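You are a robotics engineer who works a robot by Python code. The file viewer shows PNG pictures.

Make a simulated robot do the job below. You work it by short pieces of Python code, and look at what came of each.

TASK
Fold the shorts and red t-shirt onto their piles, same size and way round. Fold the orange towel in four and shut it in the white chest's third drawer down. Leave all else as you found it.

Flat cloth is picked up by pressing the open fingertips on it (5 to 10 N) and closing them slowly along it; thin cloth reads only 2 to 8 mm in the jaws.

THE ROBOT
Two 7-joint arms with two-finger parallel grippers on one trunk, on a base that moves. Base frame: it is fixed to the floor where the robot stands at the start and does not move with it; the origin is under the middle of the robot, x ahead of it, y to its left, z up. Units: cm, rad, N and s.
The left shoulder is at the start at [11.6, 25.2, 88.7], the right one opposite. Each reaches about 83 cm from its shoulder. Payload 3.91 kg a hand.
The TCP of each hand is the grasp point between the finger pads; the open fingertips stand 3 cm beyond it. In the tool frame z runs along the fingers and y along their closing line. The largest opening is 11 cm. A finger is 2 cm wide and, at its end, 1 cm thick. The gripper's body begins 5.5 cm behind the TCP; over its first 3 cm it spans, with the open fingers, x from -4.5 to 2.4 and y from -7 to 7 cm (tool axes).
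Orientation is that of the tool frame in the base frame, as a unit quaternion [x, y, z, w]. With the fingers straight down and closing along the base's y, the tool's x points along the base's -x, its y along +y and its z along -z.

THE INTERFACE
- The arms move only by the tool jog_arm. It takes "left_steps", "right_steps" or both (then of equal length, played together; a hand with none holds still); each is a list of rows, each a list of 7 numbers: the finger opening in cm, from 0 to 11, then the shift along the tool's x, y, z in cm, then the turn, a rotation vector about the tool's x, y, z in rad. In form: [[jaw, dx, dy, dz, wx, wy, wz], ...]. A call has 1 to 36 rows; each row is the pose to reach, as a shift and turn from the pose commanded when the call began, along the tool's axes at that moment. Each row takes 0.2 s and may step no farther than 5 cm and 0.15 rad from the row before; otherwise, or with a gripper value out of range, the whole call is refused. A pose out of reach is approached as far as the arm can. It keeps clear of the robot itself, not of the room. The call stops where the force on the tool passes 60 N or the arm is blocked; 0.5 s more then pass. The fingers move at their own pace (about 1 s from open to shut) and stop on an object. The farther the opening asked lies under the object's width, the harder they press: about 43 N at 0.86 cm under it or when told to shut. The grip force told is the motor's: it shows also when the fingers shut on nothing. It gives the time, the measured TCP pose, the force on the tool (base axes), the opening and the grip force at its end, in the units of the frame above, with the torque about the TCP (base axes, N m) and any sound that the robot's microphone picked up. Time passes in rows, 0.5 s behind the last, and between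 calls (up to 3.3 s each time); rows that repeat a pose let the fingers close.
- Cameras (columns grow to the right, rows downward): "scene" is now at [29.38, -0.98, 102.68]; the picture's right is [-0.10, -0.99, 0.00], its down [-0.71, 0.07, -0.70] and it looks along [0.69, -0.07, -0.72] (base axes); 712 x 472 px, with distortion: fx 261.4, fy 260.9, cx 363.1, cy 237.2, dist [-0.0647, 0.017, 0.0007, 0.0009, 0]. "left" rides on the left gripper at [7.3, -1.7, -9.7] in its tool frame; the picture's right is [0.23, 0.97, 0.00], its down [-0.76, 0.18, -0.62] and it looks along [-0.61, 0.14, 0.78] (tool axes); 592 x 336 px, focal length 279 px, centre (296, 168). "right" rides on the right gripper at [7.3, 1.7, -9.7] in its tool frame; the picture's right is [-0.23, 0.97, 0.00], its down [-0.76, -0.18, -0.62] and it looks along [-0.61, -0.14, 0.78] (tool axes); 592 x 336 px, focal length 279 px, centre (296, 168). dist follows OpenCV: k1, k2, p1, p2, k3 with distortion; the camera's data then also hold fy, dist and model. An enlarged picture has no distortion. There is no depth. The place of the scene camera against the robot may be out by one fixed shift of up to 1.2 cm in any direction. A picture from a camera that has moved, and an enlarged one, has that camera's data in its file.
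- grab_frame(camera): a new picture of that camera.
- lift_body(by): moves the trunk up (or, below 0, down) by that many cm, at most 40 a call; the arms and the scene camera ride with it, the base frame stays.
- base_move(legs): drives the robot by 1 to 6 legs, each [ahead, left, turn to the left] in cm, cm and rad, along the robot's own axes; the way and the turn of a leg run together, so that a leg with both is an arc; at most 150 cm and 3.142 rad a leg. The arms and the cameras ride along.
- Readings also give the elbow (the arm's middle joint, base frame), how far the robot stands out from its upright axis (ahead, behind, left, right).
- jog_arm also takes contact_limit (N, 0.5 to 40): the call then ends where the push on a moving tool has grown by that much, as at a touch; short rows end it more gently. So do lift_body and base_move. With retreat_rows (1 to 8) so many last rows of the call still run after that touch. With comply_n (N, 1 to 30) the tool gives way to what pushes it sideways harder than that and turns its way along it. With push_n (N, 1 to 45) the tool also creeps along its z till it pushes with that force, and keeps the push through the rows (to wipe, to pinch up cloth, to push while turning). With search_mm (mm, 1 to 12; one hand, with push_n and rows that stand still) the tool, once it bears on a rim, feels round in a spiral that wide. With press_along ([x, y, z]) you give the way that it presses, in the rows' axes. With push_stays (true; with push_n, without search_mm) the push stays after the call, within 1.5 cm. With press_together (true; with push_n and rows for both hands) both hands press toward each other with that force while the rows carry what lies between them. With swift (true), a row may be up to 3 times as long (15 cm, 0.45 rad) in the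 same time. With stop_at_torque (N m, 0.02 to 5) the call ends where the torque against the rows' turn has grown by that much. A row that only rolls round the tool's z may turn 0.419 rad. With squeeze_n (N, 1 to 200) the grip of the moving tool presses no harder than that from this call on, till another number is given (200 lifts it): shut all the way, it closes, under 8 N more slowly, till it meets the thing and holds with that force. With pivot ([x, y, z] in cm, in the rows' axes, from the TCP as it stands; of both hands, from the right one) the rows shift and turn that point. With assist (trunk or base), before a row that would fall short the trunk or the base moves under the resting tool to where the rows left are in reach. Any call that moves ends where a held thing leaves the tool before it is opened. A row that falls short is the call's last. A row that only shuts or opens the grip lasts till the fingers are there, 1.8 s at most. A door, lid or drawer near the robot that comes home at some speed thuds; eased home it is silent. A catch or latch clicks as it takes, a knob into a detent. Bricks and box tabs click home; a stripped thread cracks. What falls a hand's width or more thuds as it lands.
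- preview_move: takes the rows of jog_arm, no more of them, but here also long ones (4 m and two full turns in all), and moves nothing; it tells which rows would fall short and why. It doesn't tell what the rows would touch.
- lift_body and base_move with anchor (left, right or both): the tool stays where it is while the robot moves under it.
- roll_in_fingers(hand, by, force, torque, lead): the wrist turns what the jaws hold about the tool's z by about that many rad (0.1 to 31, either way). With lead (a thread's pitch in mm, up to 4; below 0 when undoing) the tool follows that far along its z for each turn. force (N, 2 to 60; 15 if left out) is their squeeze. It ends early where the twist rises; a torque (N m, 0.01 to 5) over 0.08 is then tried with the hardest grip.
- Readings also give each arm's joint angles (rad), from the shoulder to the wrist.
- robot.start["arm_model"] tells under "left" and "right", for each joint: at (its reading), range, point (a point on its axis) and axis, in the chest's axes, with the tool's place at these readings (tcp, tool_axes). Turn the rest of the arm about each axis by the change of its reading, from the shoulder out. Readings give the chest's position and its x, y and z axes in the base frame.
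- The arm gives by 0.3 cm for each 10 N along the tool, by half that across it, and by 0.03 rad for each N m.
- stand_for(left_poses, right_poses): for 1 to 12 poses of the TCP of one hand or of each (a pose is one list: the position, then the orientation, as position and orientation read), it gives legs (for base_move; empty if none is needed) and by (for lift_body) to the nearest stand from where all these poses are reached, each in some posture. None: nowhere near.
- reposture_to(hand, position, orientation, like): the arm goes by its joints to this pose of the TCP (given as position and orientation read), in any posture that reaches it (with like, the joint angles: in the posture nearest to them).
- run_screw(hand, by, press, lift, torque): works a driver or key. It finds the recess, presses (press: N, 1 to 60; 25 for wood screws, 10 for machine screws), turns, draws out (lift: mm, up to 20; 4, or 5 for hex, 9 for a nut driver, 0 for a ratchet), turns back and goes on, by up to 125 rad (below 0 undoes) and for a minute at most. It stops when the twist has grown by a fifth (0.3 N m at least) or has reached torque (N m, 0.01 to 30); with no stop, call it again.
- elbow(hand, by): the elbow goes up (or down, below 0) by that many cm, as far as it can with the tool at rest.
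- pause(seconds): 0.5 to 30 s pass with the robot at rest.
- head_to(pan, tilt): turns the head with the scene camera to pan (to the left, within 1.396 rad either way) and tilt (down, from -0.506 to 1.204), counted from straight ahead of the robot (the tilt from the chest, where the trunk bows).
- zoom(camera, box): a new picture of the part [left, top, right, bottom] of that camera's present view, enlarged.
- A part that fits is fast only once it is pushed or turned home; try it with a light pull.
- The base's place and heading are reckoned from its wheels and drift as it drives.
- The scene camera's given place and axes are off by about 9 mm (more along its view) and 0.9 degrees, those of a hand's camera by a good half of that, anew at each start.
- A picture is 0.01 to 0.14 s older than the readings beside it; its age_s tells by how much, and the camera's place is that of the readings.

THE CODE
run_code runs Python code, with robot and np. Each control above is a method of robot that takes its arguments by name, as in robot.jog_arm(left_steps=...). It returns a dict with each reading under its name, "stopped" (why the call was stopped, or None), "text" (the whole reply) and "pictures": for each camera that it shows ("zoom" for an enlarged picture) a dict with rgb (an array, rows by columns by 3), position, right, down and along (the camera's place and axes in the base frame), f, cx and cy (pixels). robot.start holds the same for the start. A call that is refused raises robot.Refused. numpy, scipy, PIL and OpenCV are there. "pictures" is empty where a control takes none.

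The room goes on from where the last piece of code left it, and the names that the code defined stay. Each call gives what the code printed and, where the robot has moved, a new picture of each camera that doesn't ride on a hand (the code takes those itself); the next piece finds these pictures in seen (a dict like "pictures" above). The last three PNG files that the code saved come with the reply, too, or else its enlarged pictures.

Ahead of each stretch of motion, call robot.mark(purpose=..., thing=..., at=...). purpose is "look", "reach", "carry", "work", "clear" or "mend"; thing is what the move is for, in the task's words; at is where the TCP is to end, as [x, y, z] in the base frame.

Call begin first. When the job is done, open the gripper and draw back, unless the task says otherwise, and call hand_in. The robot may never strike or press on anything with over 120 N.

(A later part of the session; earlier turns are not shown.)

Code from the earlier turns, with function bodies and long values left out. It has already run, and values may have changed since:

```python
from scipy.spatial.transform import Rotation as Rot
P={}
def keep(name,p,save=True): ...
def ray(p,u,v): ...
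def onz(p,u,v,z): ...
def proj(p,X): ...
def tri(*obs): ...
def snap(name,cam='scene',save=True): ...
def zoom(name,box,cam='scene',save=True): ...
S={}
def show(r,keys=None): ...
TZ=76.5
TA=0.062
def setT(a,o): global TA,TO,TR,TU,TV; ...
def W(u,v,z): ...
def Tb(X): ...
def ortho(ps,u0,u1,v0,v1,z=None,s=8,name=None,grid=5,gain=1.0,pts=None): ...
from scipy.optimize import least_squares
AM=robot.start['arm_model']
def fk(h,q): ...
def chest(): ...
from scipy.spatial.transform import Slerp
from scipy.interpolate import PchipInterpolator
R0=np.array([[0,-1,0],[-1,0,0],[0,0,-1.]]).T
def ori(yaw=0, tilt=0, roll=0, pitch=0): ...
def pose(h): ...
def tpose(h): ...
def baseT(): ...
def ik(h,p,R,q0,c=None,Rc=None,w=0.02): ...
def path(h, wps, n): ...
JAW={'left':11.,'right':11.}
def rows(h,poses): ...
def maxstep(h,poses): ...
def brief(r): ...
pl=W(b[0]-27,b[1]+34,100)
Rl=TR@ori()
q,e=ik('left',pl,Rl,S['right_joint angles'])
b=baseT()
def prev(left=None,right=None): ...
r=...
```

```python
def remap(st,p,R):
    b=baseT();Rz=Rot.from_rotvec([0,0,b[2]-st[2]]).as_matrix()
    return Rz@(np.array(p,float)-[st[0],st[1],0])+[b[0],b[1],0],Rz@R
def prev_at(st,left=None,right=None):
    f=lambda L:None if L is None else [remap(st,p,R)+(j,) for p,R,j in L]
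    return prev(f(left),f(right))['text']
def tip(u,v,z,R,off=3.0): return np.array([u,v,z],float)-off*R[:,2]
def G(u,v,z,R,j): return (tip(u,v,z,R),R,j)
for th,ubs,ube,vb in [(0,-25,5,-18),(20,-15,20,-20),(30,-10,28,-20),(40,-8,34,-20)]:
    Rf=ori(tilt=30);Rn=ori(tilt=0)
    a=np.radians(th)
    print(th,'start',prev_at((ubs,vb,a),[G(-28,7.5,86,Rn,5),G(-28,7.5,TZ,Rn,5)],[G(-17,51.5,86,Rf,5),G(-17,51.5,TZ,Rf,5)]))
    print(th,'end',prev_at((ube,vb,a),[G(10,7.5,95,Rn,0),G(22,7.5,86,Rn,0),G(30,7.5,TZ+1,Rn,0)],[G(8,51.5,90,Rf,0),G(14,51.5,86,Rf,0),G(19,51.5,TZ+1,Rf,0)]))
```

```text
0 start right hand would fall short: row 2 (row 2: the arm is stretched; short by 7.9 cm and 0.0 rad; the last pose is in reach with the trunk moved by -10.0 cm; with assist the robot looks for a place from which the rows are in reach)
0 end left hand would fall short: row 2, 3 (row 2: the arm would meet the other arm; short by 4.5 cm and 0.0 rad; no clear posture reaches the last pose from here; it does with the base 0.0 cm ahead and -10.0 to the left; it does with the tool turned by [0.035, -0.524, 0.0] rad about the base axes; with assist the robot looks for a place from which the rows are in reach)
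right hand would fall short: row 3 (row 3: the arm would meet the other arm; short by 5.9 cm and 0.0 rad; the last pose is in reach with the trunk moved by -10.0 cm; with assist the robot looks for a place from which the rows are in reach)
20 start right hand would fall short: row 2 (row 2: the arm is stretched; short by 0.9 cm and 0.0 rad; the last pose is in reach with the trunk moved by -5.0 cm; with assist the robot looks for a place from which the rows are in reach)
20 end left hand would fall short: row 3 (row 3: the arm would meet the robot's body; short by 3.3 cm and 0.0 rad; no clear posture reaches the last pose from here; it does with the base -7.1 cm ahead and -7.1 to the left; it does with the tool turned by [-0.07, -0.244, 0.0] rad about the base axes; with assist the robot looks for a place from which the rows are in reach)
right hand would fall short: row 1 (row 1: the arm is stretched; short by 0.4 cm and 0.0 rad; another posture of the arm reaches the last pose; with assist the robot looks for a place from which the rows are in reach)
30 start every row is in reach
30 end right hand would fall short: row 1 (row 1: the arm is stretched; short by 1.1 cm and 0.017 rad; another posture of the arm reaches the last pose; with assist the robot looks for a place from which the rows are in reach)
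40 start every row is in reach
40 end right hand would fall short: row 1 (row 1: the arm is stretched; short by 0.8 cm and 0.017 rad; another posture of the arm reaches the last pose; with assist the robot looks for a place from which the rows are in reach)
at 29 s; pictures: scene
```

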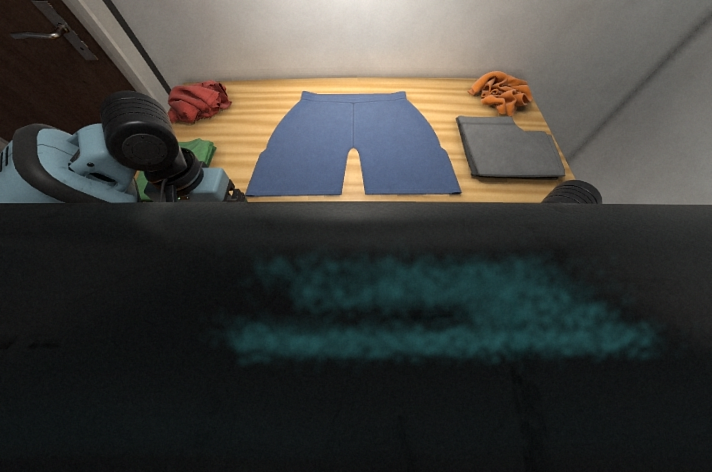

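```python
def upd(r):
    S.update({k:v for k,v in r.items() if k not in('pictures','text')});return r
def leg_to(st,b=None):
    b=baseT() if b is None else b
    d=np.array(st[:2])-b[:2];a=b[2]
    f=np.array([-np.sin(a),np.cos(a)]);l=np.array([-np.cos(a),-np.sin(a)])
    x,y=d@f,d@l;th=st[2]-a
    if abs(th)>1e-4:
        V=np.array([[np.sin(th),-(1-np.cos(th))],[1-np.cos(th),np.sin(th)]])/th
        x,y=np.linalg.solve(V,[x,y])
    return [float(x),float(y),float(th)]
def mark(purpose,thing,at): robot.mark(purpose=purpose,thing=thing,at=[float(x) for x in W(*at)])
mark('reach','shorts',(-28,7.5,TZ+3))
upd(robot.head_to(pan=-0.35,tilt=0.66))
st=(-9,-21,np.radians(31))
print(leg_to(st))
r=brief(robot.base_move(legs=[leg_to(st)]))
snap('s7',save=False)
ortho([P['s7']],-80,80,-8,72,s=8,name='map')
```

```text
[31.611145777629183, 4.6764803191228115, 0.5518483949131386]
left: T[-50.09  -5.19 100.03] z-ax[-0. -0. -1.] y-ax[-0.85 -0.52  0.  ] F[ 0.32  0.38 -0.1 ] w=11.0 g=0.1
right: T[ 1.72 21.7  88.21] z-ax[ 0.01 -0.   -1.  ] y-ax[-0.86 -0.51 -0.01] F[-0.14 -0.59  0.2 ] w=11.0 g=0.2
t 32.6 base [ -9.22 -20.22   0.54] {'stopped': None}
at 33 s; pictures: scene, map.png
```

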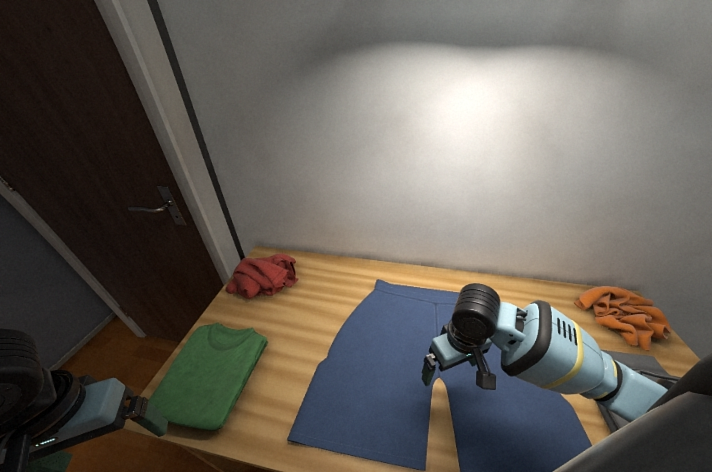

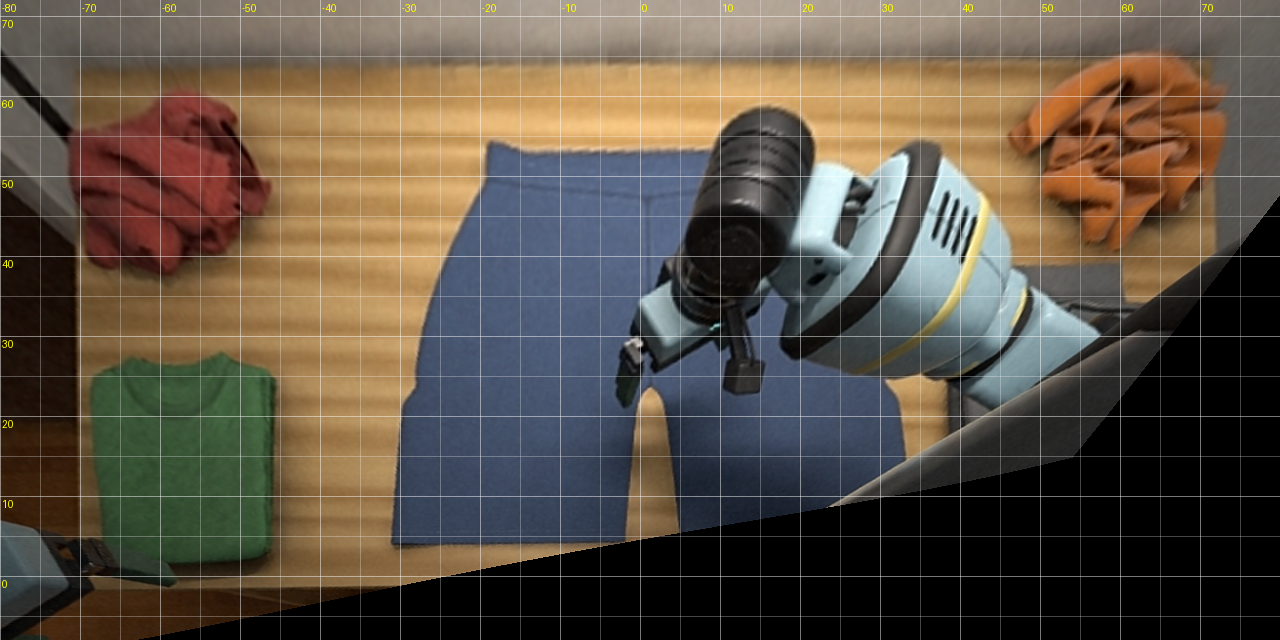

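```python
zoom('z_green2',(135,315,285,440),save=False); zoom('z_red2',(215,240,315,307),save=False); zoom('z_orange2',(565,275,680,355),save=False)
def jog(left=None,right=None,quiet=False,**kw):
    n=len(left if left is not None else right);r=None
    for i in range(0,n,36):
        a={}
        if left is not None:a['left_steps']=rows('left',left[i:i+36])
        if right is not None:a['right_steps']=rows('right',right[i:i+36])
        r=upd(robot.jog_arm(**a,**kw))
        if left is not None:JAW['left']=float(left[i:i+36][-1][2])
        if right is not None:JAW['right']=float(right[i:i+36][-1][2])
        if r['stopped']:break
    if not quiet or r['stopped']:brief(r)
    return r
def ease(n):
    t=np.arange(1,n+1)/n
    return 0.5*t+0.5*(3*t*t-2*t**3)
def path(h,wps,n):
    p0,Rr=tpose(h)
    ts=[0]+[w[0] for w in wps];ps=np.array([p0]+[w[1] for w in wps],float);Rs=Rot.from_matrix([Rr]+[w[2] for w in wps])
    js=[JAW[h]]+[w[3] for w in wps]
    tt=np.minimum(ease(n),ts[-1])
    return list(zip(PchipInterpolator(ts,ps)(tt),Slerp(ts,Rs)(tt).as_matrix(),np.interp(tt,ts,js)))
def timed(h,L):
    # L: list of (p,R,j) -> time by length
    p0,Rr=tpose(h);d=[]
    for p,R,j in L:
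        d.append(max(np.linalg.norm(np.array(p)-p0),Rot.from_matrix(Rr.T@R).magnitude()*25,0.3));p0,Rr=np.array(p),R
    return np.array(d)
def plan(left=None,right=None,step=4.0,rstep=0.135,nmin=2):
    H={h:L for h,L in(('left',left),('right',right)) if L is not None}
    D={h:timed(h,L) for h,L in H.items()}
    if len(H)==2 and len(left)==len(right):
        d=np.maximum(D['left'],D['right']);D={h:d for h in H}
    wp={h:[(t,)+tuple(w) for t,w in zip(np.cumsum(D[h])/D[h].sum(),H[h])] for h in H}
    for n in range(nmin,200):
        out={h:path(h,wp[h],n) for h in H}
        if all(maxstep(h,out[h])[0]<=step and maxstep(h,out[h])[1]<=rstep for h in H):return out
def go(left=None,right=None,step=4.0,rstep=0.135,check=True,force=False,nmin=2,**kw):
    out=plan(left,right,step,rstep,nmin)
    if check:
        k=int(np.ceil(len(next(iter(out.values())))/36))
        t=prev(**{h:(v[k-1::k][:35]+[v[-1]] if k>1 else v) for h,v in out.items()})['text']
        if 'every row' not in t:
            print('PREVIEW:',t)
            if not force:return None
    return jog(**out,**kw)
Rf=ori(tilt=30);Rn=ori()
mark('reach','shorts',(-28,7.5,TZ+9))
r=go(left=[G(-28.0,7.3,TZ+6,Rn,5)],right=[G(-16.5,51,TZ+6,Rf,5)])
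snap('l3','left');snap('r3','right')
```

```text
left: T[-27.99   7.35  85.45] z-ax[-0. -0. -1.] y-ax[-1.  0.  0.] F[-0.08  0.41 -0.2 ] w=4.99 g=0.1
right: T[-16.61  49.5   85.15] z-ax[ 0.    0.5  -0.87] y-ax[-1. -0. -0.] F[ 0.05 -0.8   0.1 ] w=4.99 g=0.0
t 35.3 base [ -9.23 -20.21   0.54] {'stopped': None, "left joints allow a turn about the tool's z of": [4.189, -2.793], "right joints allow a turn about the tool's z of": [2.618, -4.363]}
at 35 s; pictures: scene, l3.png, r3.png
```

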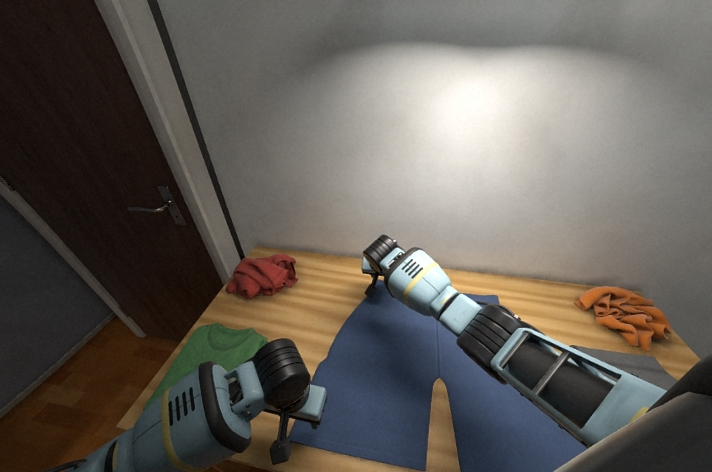

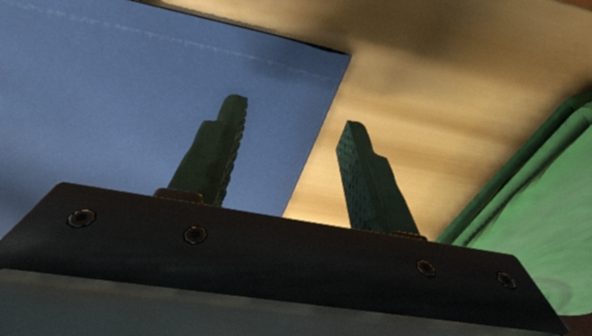

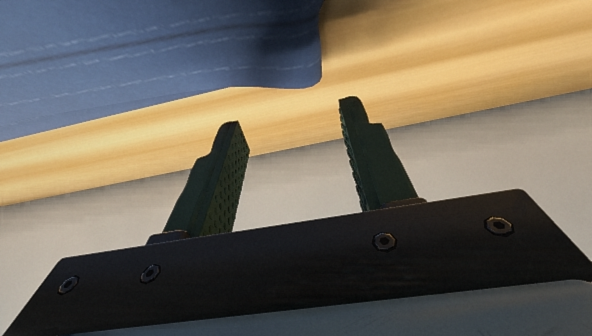

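```python
l3,r3=P['l3'],P['r3']
for z in [76,76.5,77]:
    print(z,'hem corner',Tb(onz(l3,351,55,z+.3)),'edge',Tb(onz(l3,283,217,z+.3)),'waist corner',Tb(onz(r3,320,86,z+.3)),Tb(onz(r3,320,15,z+.3)))
print(tri((l3,351,55),(P['s7'],287,440)),tri((r3,320,86),(P['s7'],377,279)))
def fingers(h,p,w=None):
    pp,R=pose(h);w=S[h+'_gripper_width'] if w is None else w
    return [proj(p,pp+R@np.array([x,s*w/2,3]))[0] for s in(-1,1) for x in(-1,1)]
print(fingers('left',l3),fingers('right',r3))
ortho([l3],-40,-15,-3,17,z=TZ+.3,s=24,name='a',grid=1);ortho([r3],-30,-5,42,62,z=TZ+.3,s=24,name='b',grid=1)
```

```text
76 hem corner [-31.05   4.68  76.3 ] edge [-29.84  21.09  76.3 ] waist corner [-18.17  56.53  76.3 ] [-18.9   50.23  76.3 ]
76.5 hem corner [-30.93   4.56  76.8 ] edge [-29.74  20.54  76.8 ] waist corner [-18.17  55.87  76.8 ] [-18.88  49.8   76.8 ]
77 hem corner [-30.8    4.44  77.3 ] edge [-29.65  19.98  77.3 ] waist corner [-18.18  55.21  77.3 ] [-18.85  49.37  77.3 ]
(array([-73.79,  38.55,  85.16]), [0.14, 0.14]) (array([-66.29,  85.68,  82.05]), [0.08, 0.08])
[array([246.02, 135.16]), array([250.86, 101.09]), array([335.53, 152.61]), array([347.74, 121.7 ])] [array([255.93, 149.21]), array([243.64, 117.92]), array([345.58, 131.52]), array([340.67,  97.04])]
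at 35 s; pictures: a.png, b.png
```

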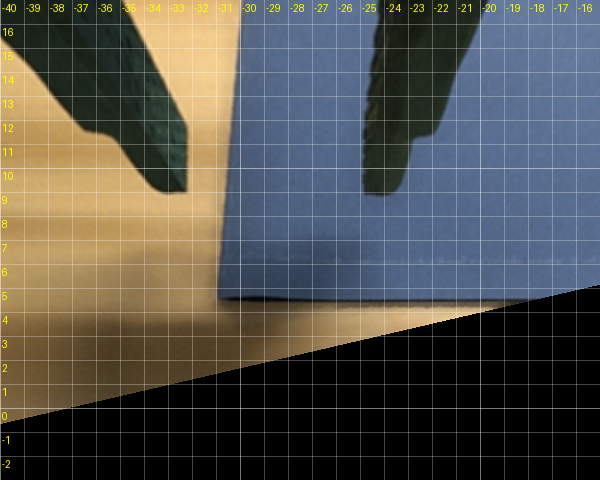

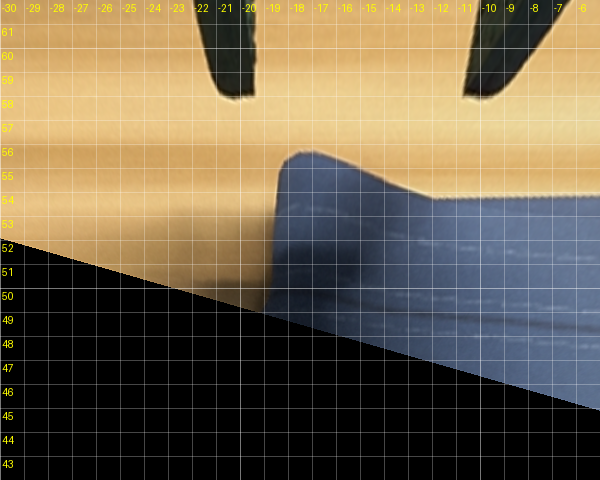

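```python
mark('reach','shorts',(-27.7,7.2,TZ+3))
r=go(left=[G(-27.7,7.2,TZ+1.3,Rn,4.5)],right=[G(-15.8,50.6,TZ+2.0,Rf,4.5)],step=2.5)
def hold(h,n,j=None):
    p,R=tpose(h);return [(p,R,JAW[h] if j is None else j)]*n
r=robot.jog_arm(left_steps=[[4.5,0,0,0,0,0,0]]*7,right_steps=[[4.5,0,0,0,0,0,0]]*7,push_n=7)
brief(r);print(r['text'][:300])
snap('l4','left');snap('r4','right')
```

```text
left: T[-27.72   7.28  81.33] z-ax[ 0.    0.01 -1.  ] y-ax[-1. -0. -0.] F[-2.24 -0.56 13.5 ] w=4.45 g=0.1
right: T[-15.8   49.03  81.1 ] z-ax[-0.    0.5  -0.87] y-ax[-1.    0.    0.01] F[-0.19  0.11  2.8 ] w=4.49 g=0.1
t 36.1 base [ -9.23 -20.21   0.54] {'stopped': None, "left joints allow a turn about the tool's z of": [4.189, -2.793], "right joints allow a turn about the tool's z of": [2.618, -4.363]}
left: T[-27.68   7.24  81.36] z-ax[ 0.    0.01 -1.  ] y-ax[-1. -0. -0.] F[-1.23  1.18  7.1 ] w=4.45 g=0.0
right: T[-15.81  49.09  81.06] z-ax[-0.    0.5  -0.86] y-ax[-1.    0.    0.01] F[-0.43 -2.08  5.4 ] w=4.49 g=0.1
t 37.8 base [ -9.23 -20.21   0.54] {'stopped': None, "left joints allow a turn about the tool's z of": [4.189, -2.793], "right joints allow a turn about the tool's z of": [2.618, -4.363]}
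time_s: 37.8
left_position: [-73.08, 43.41, 81.36]
left_orientation: [0.729, -0.684, -0.001, -0.004]
left_wrist_force: [-1.3, 1.1, 7.1]
left_mean force: [-1.66, 1.06, 7.96]
left_ft_torque: [-0.02, -0.11, 0.01]
left_gripper_width: 4.45
left_gripper_force: 0.0
left_joint angles: [0.878, 0.264, -1.374,
at 38 s; pictures: scene, l4.png, r4.png
```

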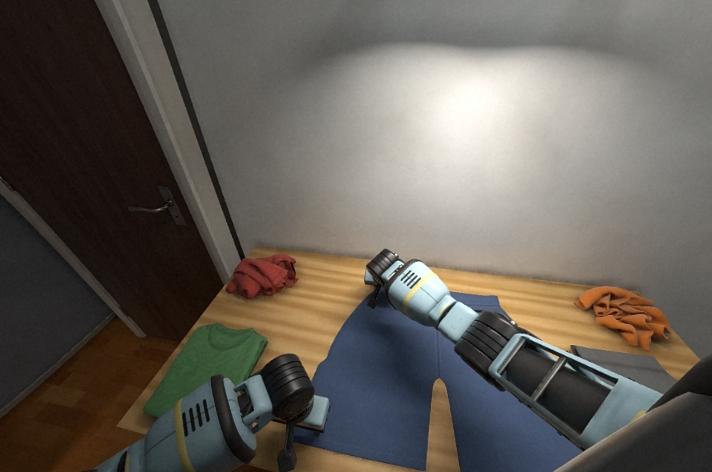

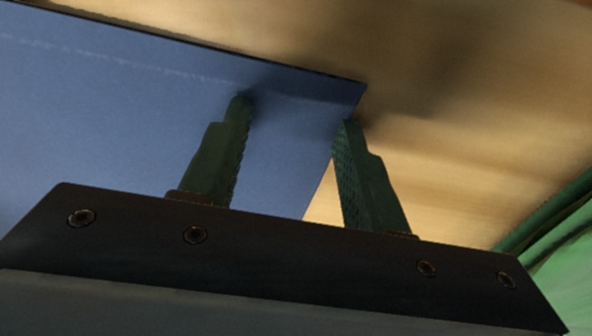

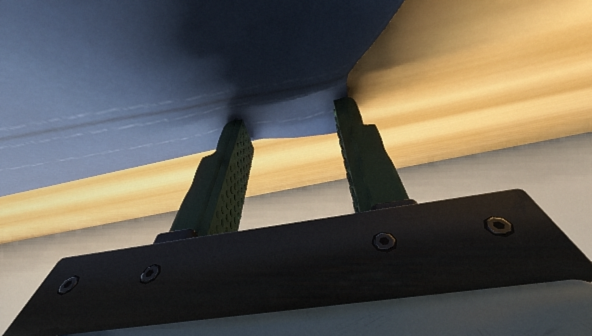

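```python
TZ=77.9
def closerows(w,dy=0):
    n=int(np.ceil(w/0.55));js=list(np.linspace(w,0,n+1)[1:])
    js=[j for j in js if j>1.0 or j==0]+[0,0]
    return [[float(j),0,float(dy*(1-j/w)),0,0,0,0] for j in js]
r=robot.jog_arm(left_steps=closerows(4.5),right_steps=closerows(4.5),push_n=7);JAW.update(left=0,right=0)
brief(r)
snap('l5','left');snap('r5','right')
```

```text
left: T[-27.59   7.26  81.36] z-ax[ 0.    0.01 -1.  ] y-ax[-1. -0. -0.] F[2.25 0.66 5.8 ] w=0.62 g=7.0
right: T[-15.87  49.26  81.1 ] z-ax[-0.01  0.5  -0.86] y-ax[-1.    0.    0.01] F[-0.46 -2.58  7.3 ] w=0.66 g=4.6
t 45.9 base [ -9.23 -20.21   0.54] {'stopped': None, "left joints allow a turn about the tool's z of": [4.189, -2.793], "right joints allow a turn about the tool's z of": [2.618, -4.363]}
at 46 s; pictures: scene, l5.png, r5.png
```

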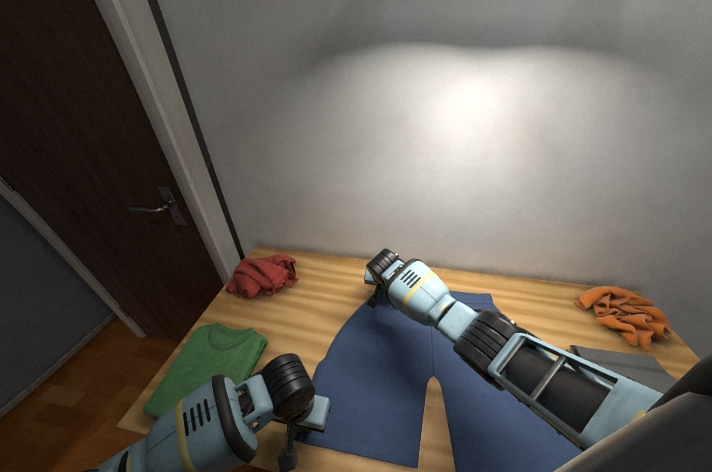

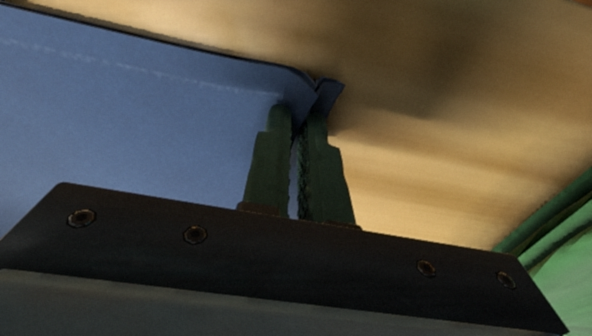

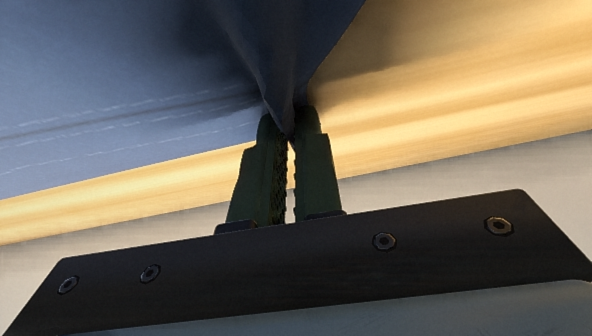

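```python
snap('s8',save=False);zoom('z8',(330,270,600,470),save=False)
ortho([P['s8'],P['z8']],-40,40,-5,65,z=TZ+.3,s=10,name='map')
mark('work','shorts',(-22,7.3,TZ+17))
r=go(left=[G(-26.8,7.3,TZ+5,Rn,0),G(-21,7.3,TZ+14,Rn,0)],right=[G(-15.5,50.7,TZ+3.5,Rf,0),G(-13.5,50.7,TZ+8.5,Rf,0)],step=2.5)
snap('l6','left');snap('r6','right')
```

```text
left: T[-21.1    7.22  94.59] z-ax[-0. -0. -1.] y-ax[-1.  0.  0.] F[-0.04  1.   -0.5 ] w=0.62 g=6.5
right: T[-13.45  49.25  88.63] z-ax[ 0.    0.5  -0.87] y-ax[-1.   -0.   -0.01] F[ 0.09 -1.71 -0.4 ] w=0.51 g=43.4
t 48.1 base [ -9.23 -20.21   0.54] {'stopped': None, "left joints allow a turn about the tool's z of": [4.189, -2.094], "right joints allow a turn about the tool's z of": [2.793, -4.363]}
at 49 s; pictures: scene, map.png, l6.png, r6.png
```

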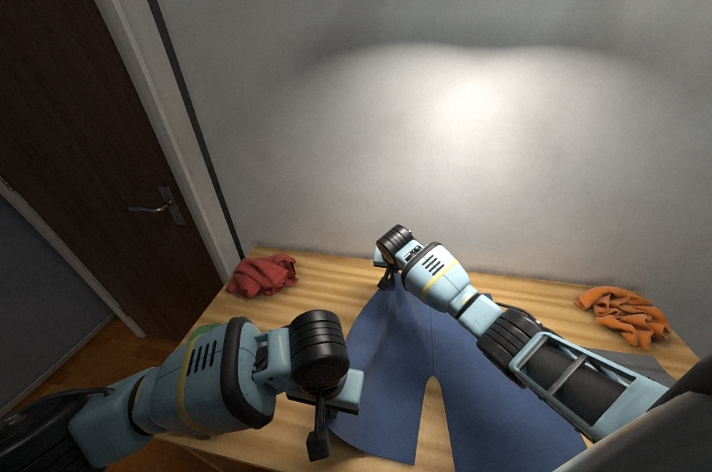

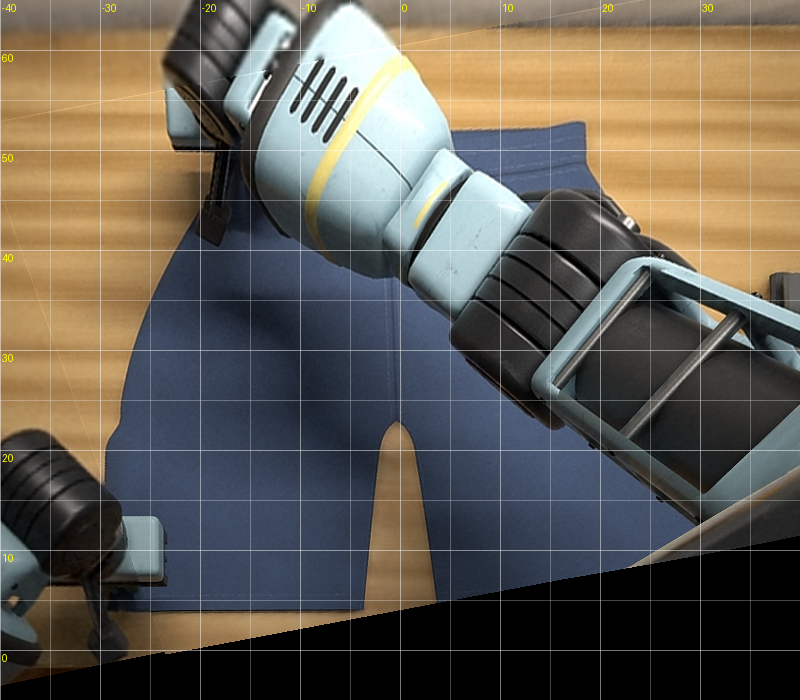

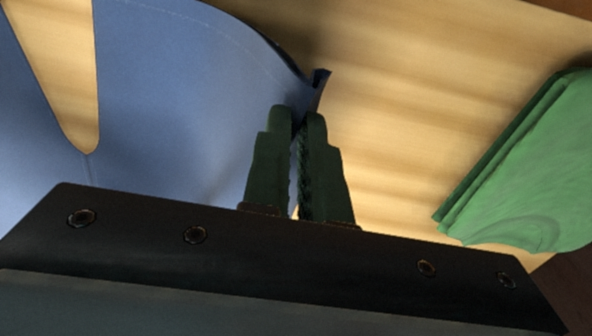

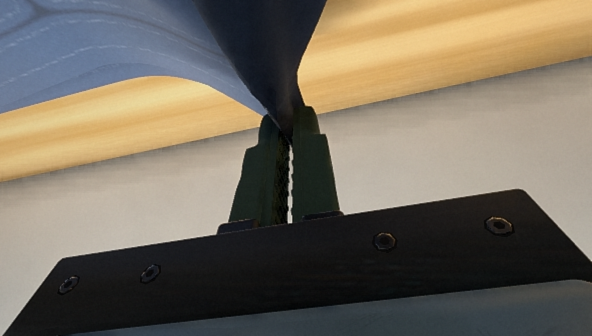

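```python
mark('work','shorts',(12,7.3,TZ+17))
b=baseT()
r=brief(robot.base_move(legs=[leg_to((b[0]+20,b[1],b[2]))]))
snap('s9',save=False)
if not r['stopped']:
    b=baseT()
    r=brief(robot.base_move(legs=[leg_to((b[0]+15,-20.2,b[2]))],anchor='right'))
snap('s10',save=False);snap('l7','left');snap('r7','right')
ortho([P['s10']],-40,80,-5,65,z=TZ+.3,s=9,name='map')
```

```text
left: T[-1.21  7.16 94.53] z-ax[-0. -0. -1.] y-ax[-1.  0.  0.] F[ 0.25  0.79 -0.9 ] w=0.62 g=6.7
right: T[ 6.4  49.17 88.64] z-ax[ 0.01  0.5  -0.87] y-ax[-1.   -0.   -0.01] F[-0.48 -1.27  0.  ] w=0.51 g=42.8
t 51.6 base [ 10.93 -20.     0.54] {'stopped': None}
left: T[10.78  6.78 94.56] z-ax[-0. -0. -1.] y-ax[-1.  0.  0.] F[ 0.36  0.88 -0.5 ] w=0.62 g=6.7
right: T[ 6.16 48.96 88.65] z-ax[ 0.01  0.5  -0.87] y-ax[-1.   -0.   -0.01] F[-0.29 -1.48  0.  ] w=0.51 g=43.1
t 55.1 base [ 22.44 -20.58   0.54] {'stopped': None, 'cut short': 'leg 1'}
at 55 s; pictures: scene, l7.png, r7.png, map.png
```

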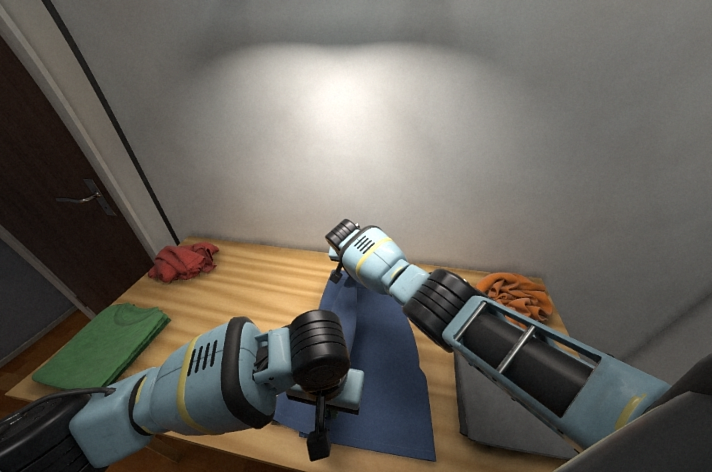

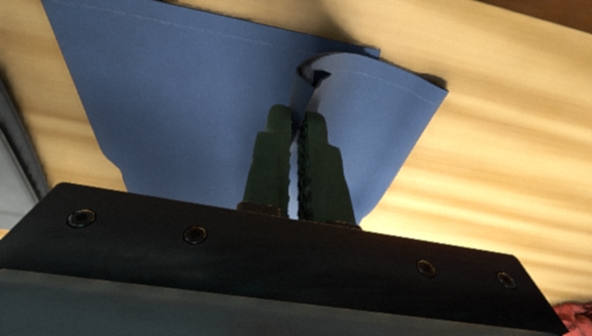

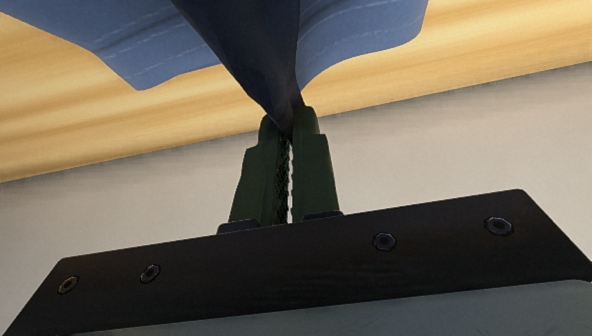

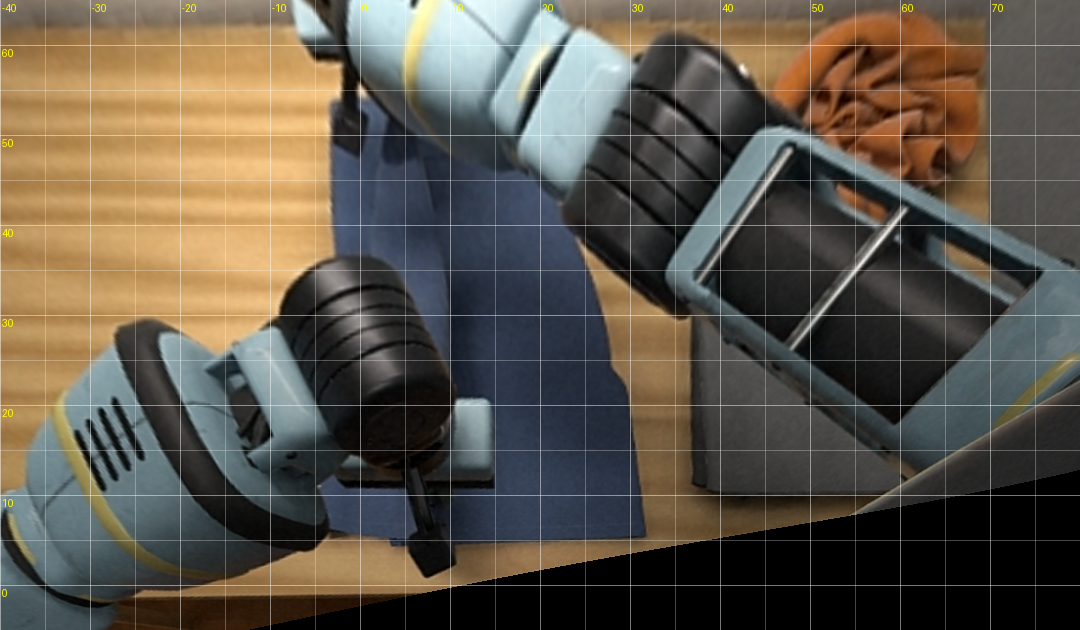

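```python
l7,r7=P['l7'],P['r7']
print('waist R corner',Tb(onz(r7,141,90,TZ+.5)),Tb(onz(r7,88,52,TZ+.3)),'fold',Tb(onz(r7,422,35,TZ+1.5)))
print('hem R (scene)',Tb(onz(P['s10'],436,460,TZ+.3)),'inner R',Tb(onz(l7,381,49,TZ+.3)),'edge',Tb(onz(l7,40,0,TZ+.3)),Tb(onz(l7,104,155,TZ+.3)),'inner L',Tb(onz(l7,448,91,TZ+.3)))
ortho([l7],-10,40,-3,30,z=TZ+.3,s=16,name='a',grid=2)
print(Tb(onz(l3,351,55,TZ+.3)),Tb(onz(r3,320,86,TZ+.5)),Tb(onz(r3,320,15,TZ+.3)))
Rn2=ori(roll=15);Rf2=ori(tilt=30,roll=15)
for st in [baseT(),baseT()+[4,0,0],baseT()+[4,-2,0]]:
    print(prev_at(st,[G(19,7.5,TZ+9,Rn,0),G(27,7.7,TZ+1.5,Rn,0)],[G(11,50.7,TZ+6,Rf,0),G(15,50.7,TZ+1.5,Rf,0)]))
    print(prev_at(st,[G(19,7.5,TZ+9,Rn,0),G(27,7.7,TZ+1.5,Rn2,0)],[G(11,50.7,TZ+6,Rf,0),G(15,50.7,TZ+1.5,Rf2,0)]))
```

```text
waist R corner [18.55 53.62 78.4 ] [19.24 49.5  78.2 ] fold [-2.49 53.44 79.4 ]
hem R (scene) [31.83  5.61 78.2 ] inner R [ 3.47  4.79 78.2 ] edge [31.77  7.44 78.2 ] [29.7  22.73 78.2 ] inner L [-4.51  6.98 78.2 ]
[-30.57   4.22  78.2 ] [-18.19  53.76  78.4 ] [-18.81  48.6   78.2 ]
left hand would fall short: row 2 (row 2: the arm would meet the robot's body; short by 2.5 cm and 0.0 rad; no clear posture reaches the last pose from here; it does with the base -7.1 cm ahead and -7.1 to the left; it does with the tool turned by [0.017, -0.262, 0.0] rad about the base axes; with assist the robot looks for a place from which the rows are in reach)
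left hand would fall short: row 2 (row 2: the arm would meet the robot's body; short by 6.1 cm and 0.14 rad; no clear posture reaches the last pose from here; it does with the base -7.1 cm ahead and -7.1 to the left; it does with the tool turned by [0.035, -0.524, 0.0] rad about the base axes; with assist the robot looks for a place from which the rows are in reach)
every row is in reach
left hand would fall short: row 2 (row 2: the arm would meet the robot's body; short by 2.9 cm and 0.07 rad; no clear posture reaches the last pose from here; it does with the base -7.1 cm ahead and -7.1 to the left; it does with the tool turned by [0.017, -0.262, 0.0] rad about the base axes; with assist the robot looks for a place from which the rows are in reach)
right hand would fall short: row 1, 2 (row 1: the arm is stretched; short by 1.7 cm and 0.0 rad; the last pose is in reach with the trunk moved by -5.0 cm; with assist the robot looks for a place from which the rows are in reach)
left hand would fall short: row 2 (row 2: the arm would meet the robot's body; short by 3.8 cm and 0.087 rad; no clear posture reaches the last pose from here; it does with the base -7.1 cm ahead and -7.1 to the left; it does with the tool turned by [0.017, -0.262, 0.0] rad about the base axes; with assist the robot looks for a place from which the rows are in reach)
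right hand would fall short: row 1 (row 1: the arm is stretched; short by 1.7 cm and 0.0 rad; another posture of the arm reaches the last pose; with assist the robot looks for a place from which the rows are in reach)
at 55 s; pictures: scene, a.png
```

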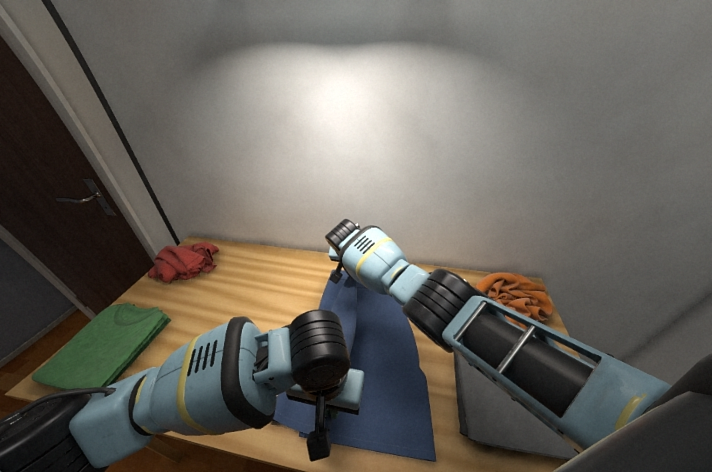

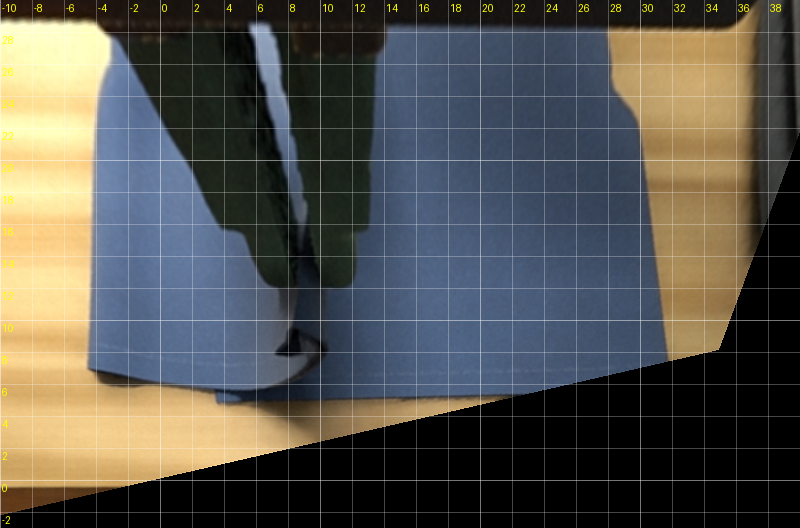

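```python
mark('work','shorts',(27,8.2,TZ+4.5))
b=baseT()
r=brief(robot.base_move(legs=[leg_to((b[0]+4.5,b[1]-0.3,b[2]))]))
r=go(left=[G(21.5,7.9,TZ+8.5,Rn,0),G(27.0,8.2,TZ+1.4,Rn,0)],right=[G(12.5,50.5,TZ+5,Rf,0),G(14.0,50.5,TZ+1.8,Rf,0)],step=2.2)
snap('l8','left');snap('r8','right')
```

```text
left: T[15.22  6.5  94.52] z-ax[-0. -0. -1.] y-ax[-1.  0.  0.] F[ 0.27  1.19 -0.6 ] w=0.62 g=6.9
right: T[10.65 48.69 88.6 ] z-ax[ 0.01  0.5  -0.87] y-ax[-1.   -0.   -0.01] F[-0.29 -1.48 -0.1 ] w=0.51 g=43.2
t 56.8 base [ 26.8  -20.64   0.54] {'stopped': None}
left: T[27.02  8.19 82.36] z-ax[-0.  0. -1.] y-ax[-1. -0.  0.] F[-1.42  1.39  1.7 ] w=0.66 g=8.7
right: T[14.03 48.94 82.39] z-ax[-0.    0.5  -0.87] y-ax[-1. -0. -0.] F[ 0.14 -1.01  1.3 ] w=0.51 g=43.2
t 59.6 base [ 26.81 -20.64   0.54] {'stopped': None, "left joints allow a turn about the tool's z of": [3.665, -1.047], "right joints allow a turn about the tool's z of": [2.094, -4.014]}
at 60 s; pictures: scene, l8.png, r8.png
```

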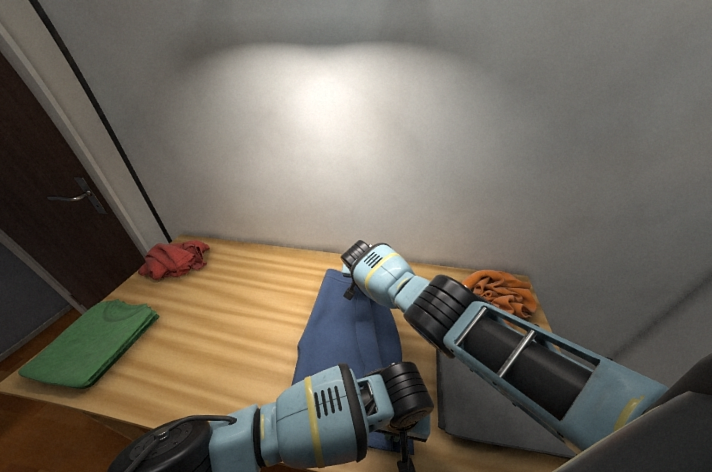

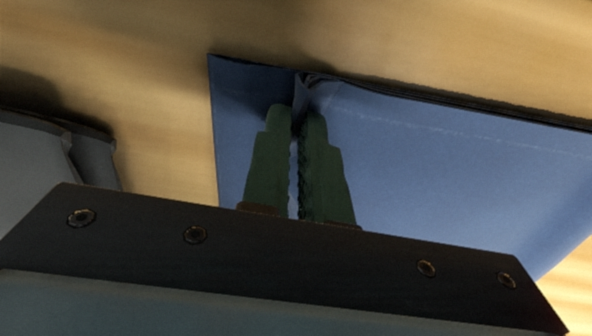

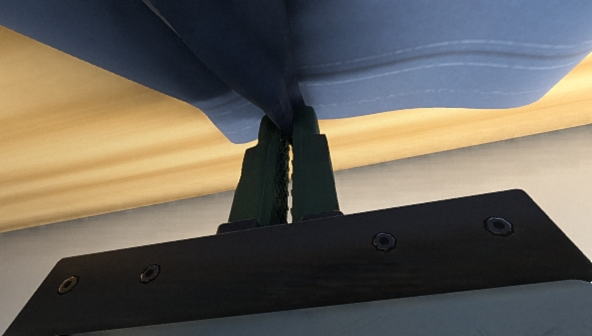

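```python
mark('clear','shorts',(27.5,8.2,TZ+6))
r=go(left=[G(27.5,8.2,TZ+2.4,Rn,4)],right=[G(14.8,50.5,TZ+2.8,Rf,4)],nmin=4)
snap('l8','left');snap('r8','right')
```

```text
left: T[27.49  8.15 83.18] z-ax[ 0. -0. -1.] y-ax[-1.  0. -0.] F[ 0.11  0.19 -0.3 ] w=3.98 g=0.3
right: T[14.88 49.03 83.28] z-ax[ 0.    0.5  -0.87] y-ax[-1. -0. -0.] F[-0.25 -0.79  0.  ] w=4.02 g=0.0
t 60.7 base [ 26.82 -20.64   0.54] {'stopped': None, "left joints allow a turn about the tool's z of": [3.665, -1.047], "right joints allow a turn about the tool's z of": [2.094, -4.189]}
at 61 s; pictures: scene, l8.png, r8.png
```

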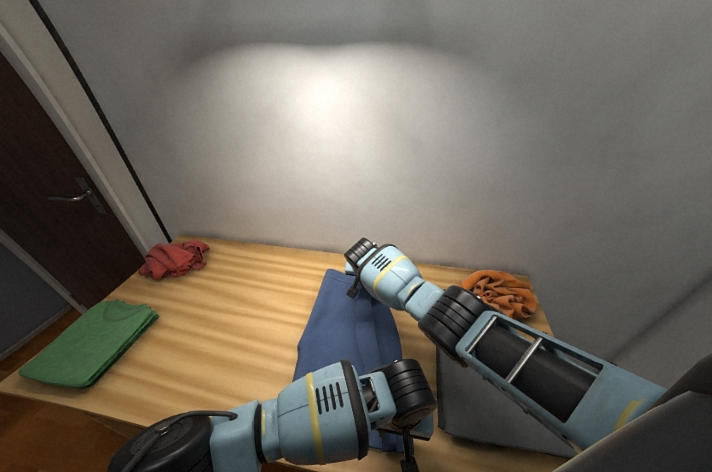

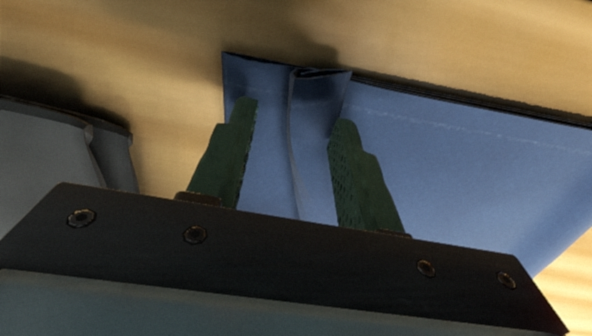

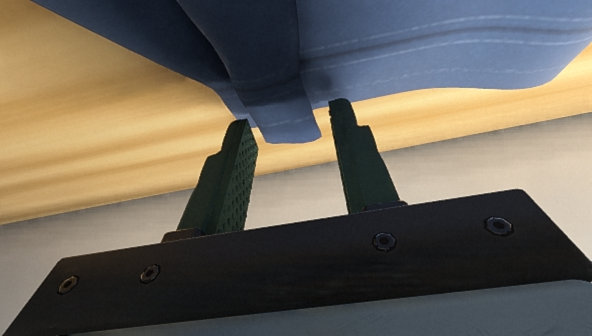

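```python
l8,r8=P['l8'],P['r8']
print('flap edge',Tb(onz(l8,352,71,TZ+.9)),'fold',Tb(onz(l8,291,72,TZ+.9)),Tb(onz(l8,298,215,TZ+.9)),'low corner',Tb(onz(l8,222,52,TZ+.3)))
print('flap edge',Tb(onz(r8,321,137,TZ+1.1)),Tb(onz(r8,301,75,TZ+1.1)),Tb(onz(r8,297,2,TZ+1.1)),'fold',Tb(onz(r8,267,141,TZ+1.1)),Tb(onz(r8,226,70,TZ+1.1)),Tb(onz(r8,185,2,TZ+1.1)))
zoom('z9',(280,250,460,400))
zoom('z10',(200,30,400,150),'left');zoom('z11',(150,0,400,160),'right')
```

```text
flap edge [25.33  5.04 78.8 ] fold [28.32  5.79 78.8 ] [25.52 16.11 78.8 ] low corner [31.9  5.8 78.2]
flap edge [13.87 55.74 79.  ] [14.08 48.91 79.  ] [13.53 45.09 79.  ] fold [17.57 54.79 79.  ] [17.31 47.46 79.  ] [17.24 44.01 79.  ]
at 61 s; pictures: z9.png, z10.png, z11.png
```

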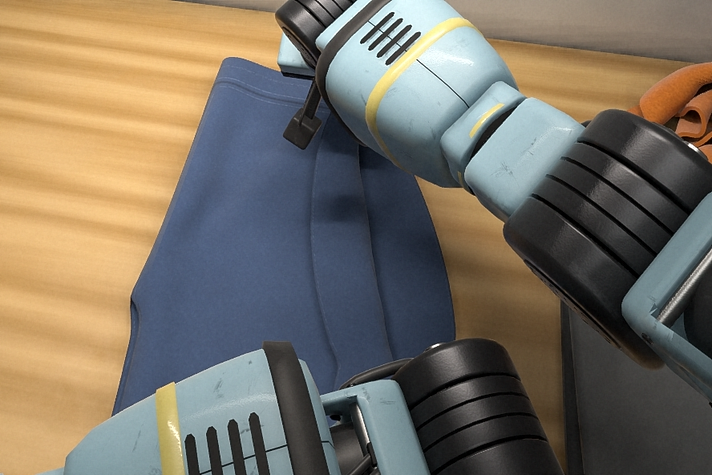

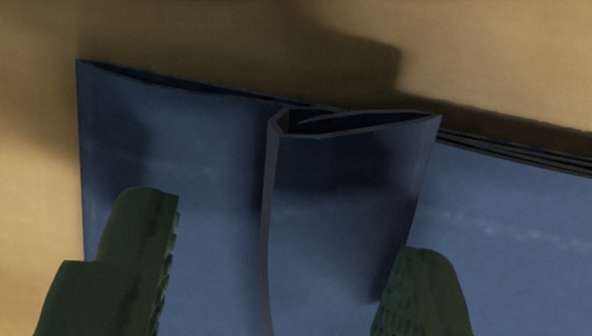

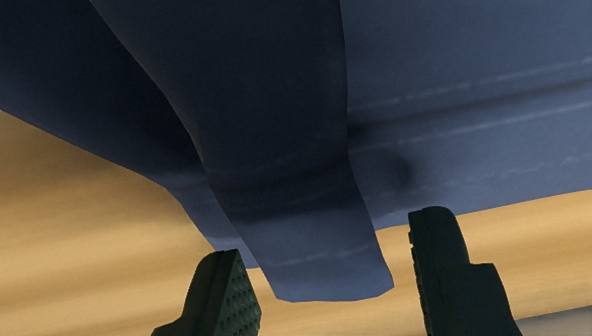

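```python
snap('s11',save=False)
ortho([P['s11'],P['z9']],-8,40,0,60,z=TZ+1.2,s=14,name='map',grid=2,gain=1.6)
z9=P['z9']
print('E',[Tb(onz(z9,*q,TZ+1.3))[:2] for q in [(317,150),(311,200),(313,270),(325,330),(338,362),(335,385)]])
print('H',[Tb(onz(z9,*q,TZ+1.3))[:2] for q in [(360,150),(366,200),(374,270),(383,330),(386,352)]])
print('E left cam',Tb(onz(P['z10'],378,302,TZ+1.3)),Tb(onz(P['z10'],441,116,TZ+1.3)),'H',Tb(onz(P['z10'],268,120,TZ+1.3)),Tb(onz(P['z10'],265,300,TZ+1.3)),Tb(onz(l8,298,215,TZ+1.3)))
```

```text
E [array([12.94, 41.54]), array([13.59, 35.6 ]), array([15.28, 28.53]), array([17.37, 23.43]), array([18.91, 21.05]), array([19.  , 19.25])]
H [array([17.21, 42.35]), array([18.74, 36.58]), array([20.56, 29.53]), array([22.09, 24.32]), array([22.58, 22.56])]
E left cam [25.37  8.87 79.2 ] [25.44  4.94 79.2 ] H [28.38  5.7  79.2 ] [27.65  9.36 79.2 ] [25.62 15.67 79.2 ]
at 61 s; pictures: map.png
```

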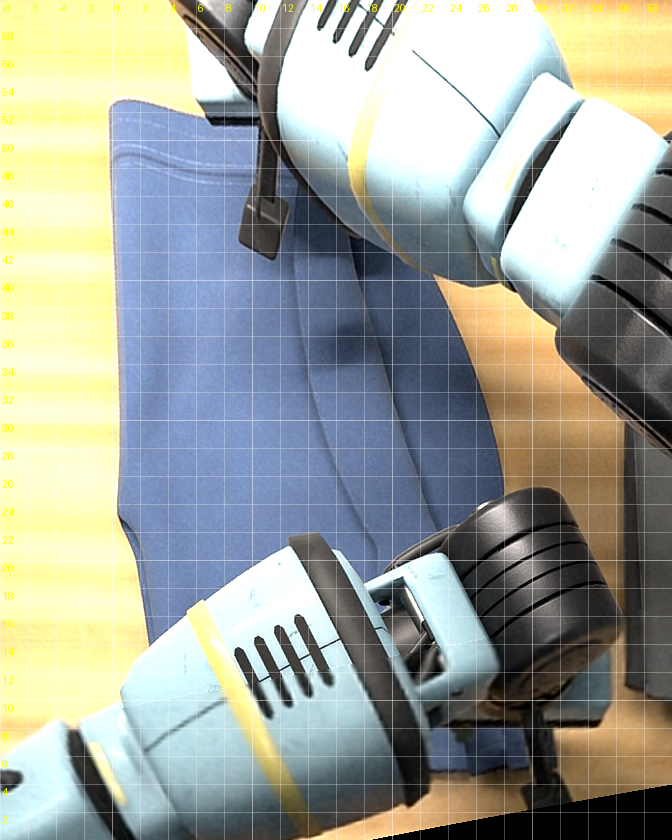

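```python
def Gf(u,v,z,R,j,side=+1):
    # pose such that the pad tip of the finger at tool y=side*j/2 is at (u,v,z)
    return (np.array([u,v,z],float)-3*R[:,2]-side*j/2*R[:,1],R,j)
Rl=ori(roll=-8);Rr_=ori(tilt=25,roll=-8)
mark('mend','shorts',(22,16,TZ+6))
r=go(left=[Gf(23.5,12,TZ+3.8,ori(roll=-4),6),Gf(18.3,16,TZ+3.0,Rl,8)],right=[Gf(12,46,TZ+4,ori(tilt=28,roll=-4),6),Gf(11.3,40,TZ+3.4,Rr_,8)],step=3)
snap('l9','left',False);snap('r9','right',False)
ortho([P['l9']],10,36,2,26,z=TZ+1.3,s=24,name='a',grid=1,gain=1.5);ortho([P['r9']],4,30,32,56,z=TZ+1.3,s=24,name='b',grid=1,gain=1.5)
```

```text
PREVIEW: left hand would fall short: row 5 (row 5: the arm would meet the other arm; short by 1.4 cm and 0.017 rad; another posture of the arm reaches the last pose; with assist the robot looks for a place from which the rows are in reach)
at 61 s; pictures: scene, a.png, b.png
```

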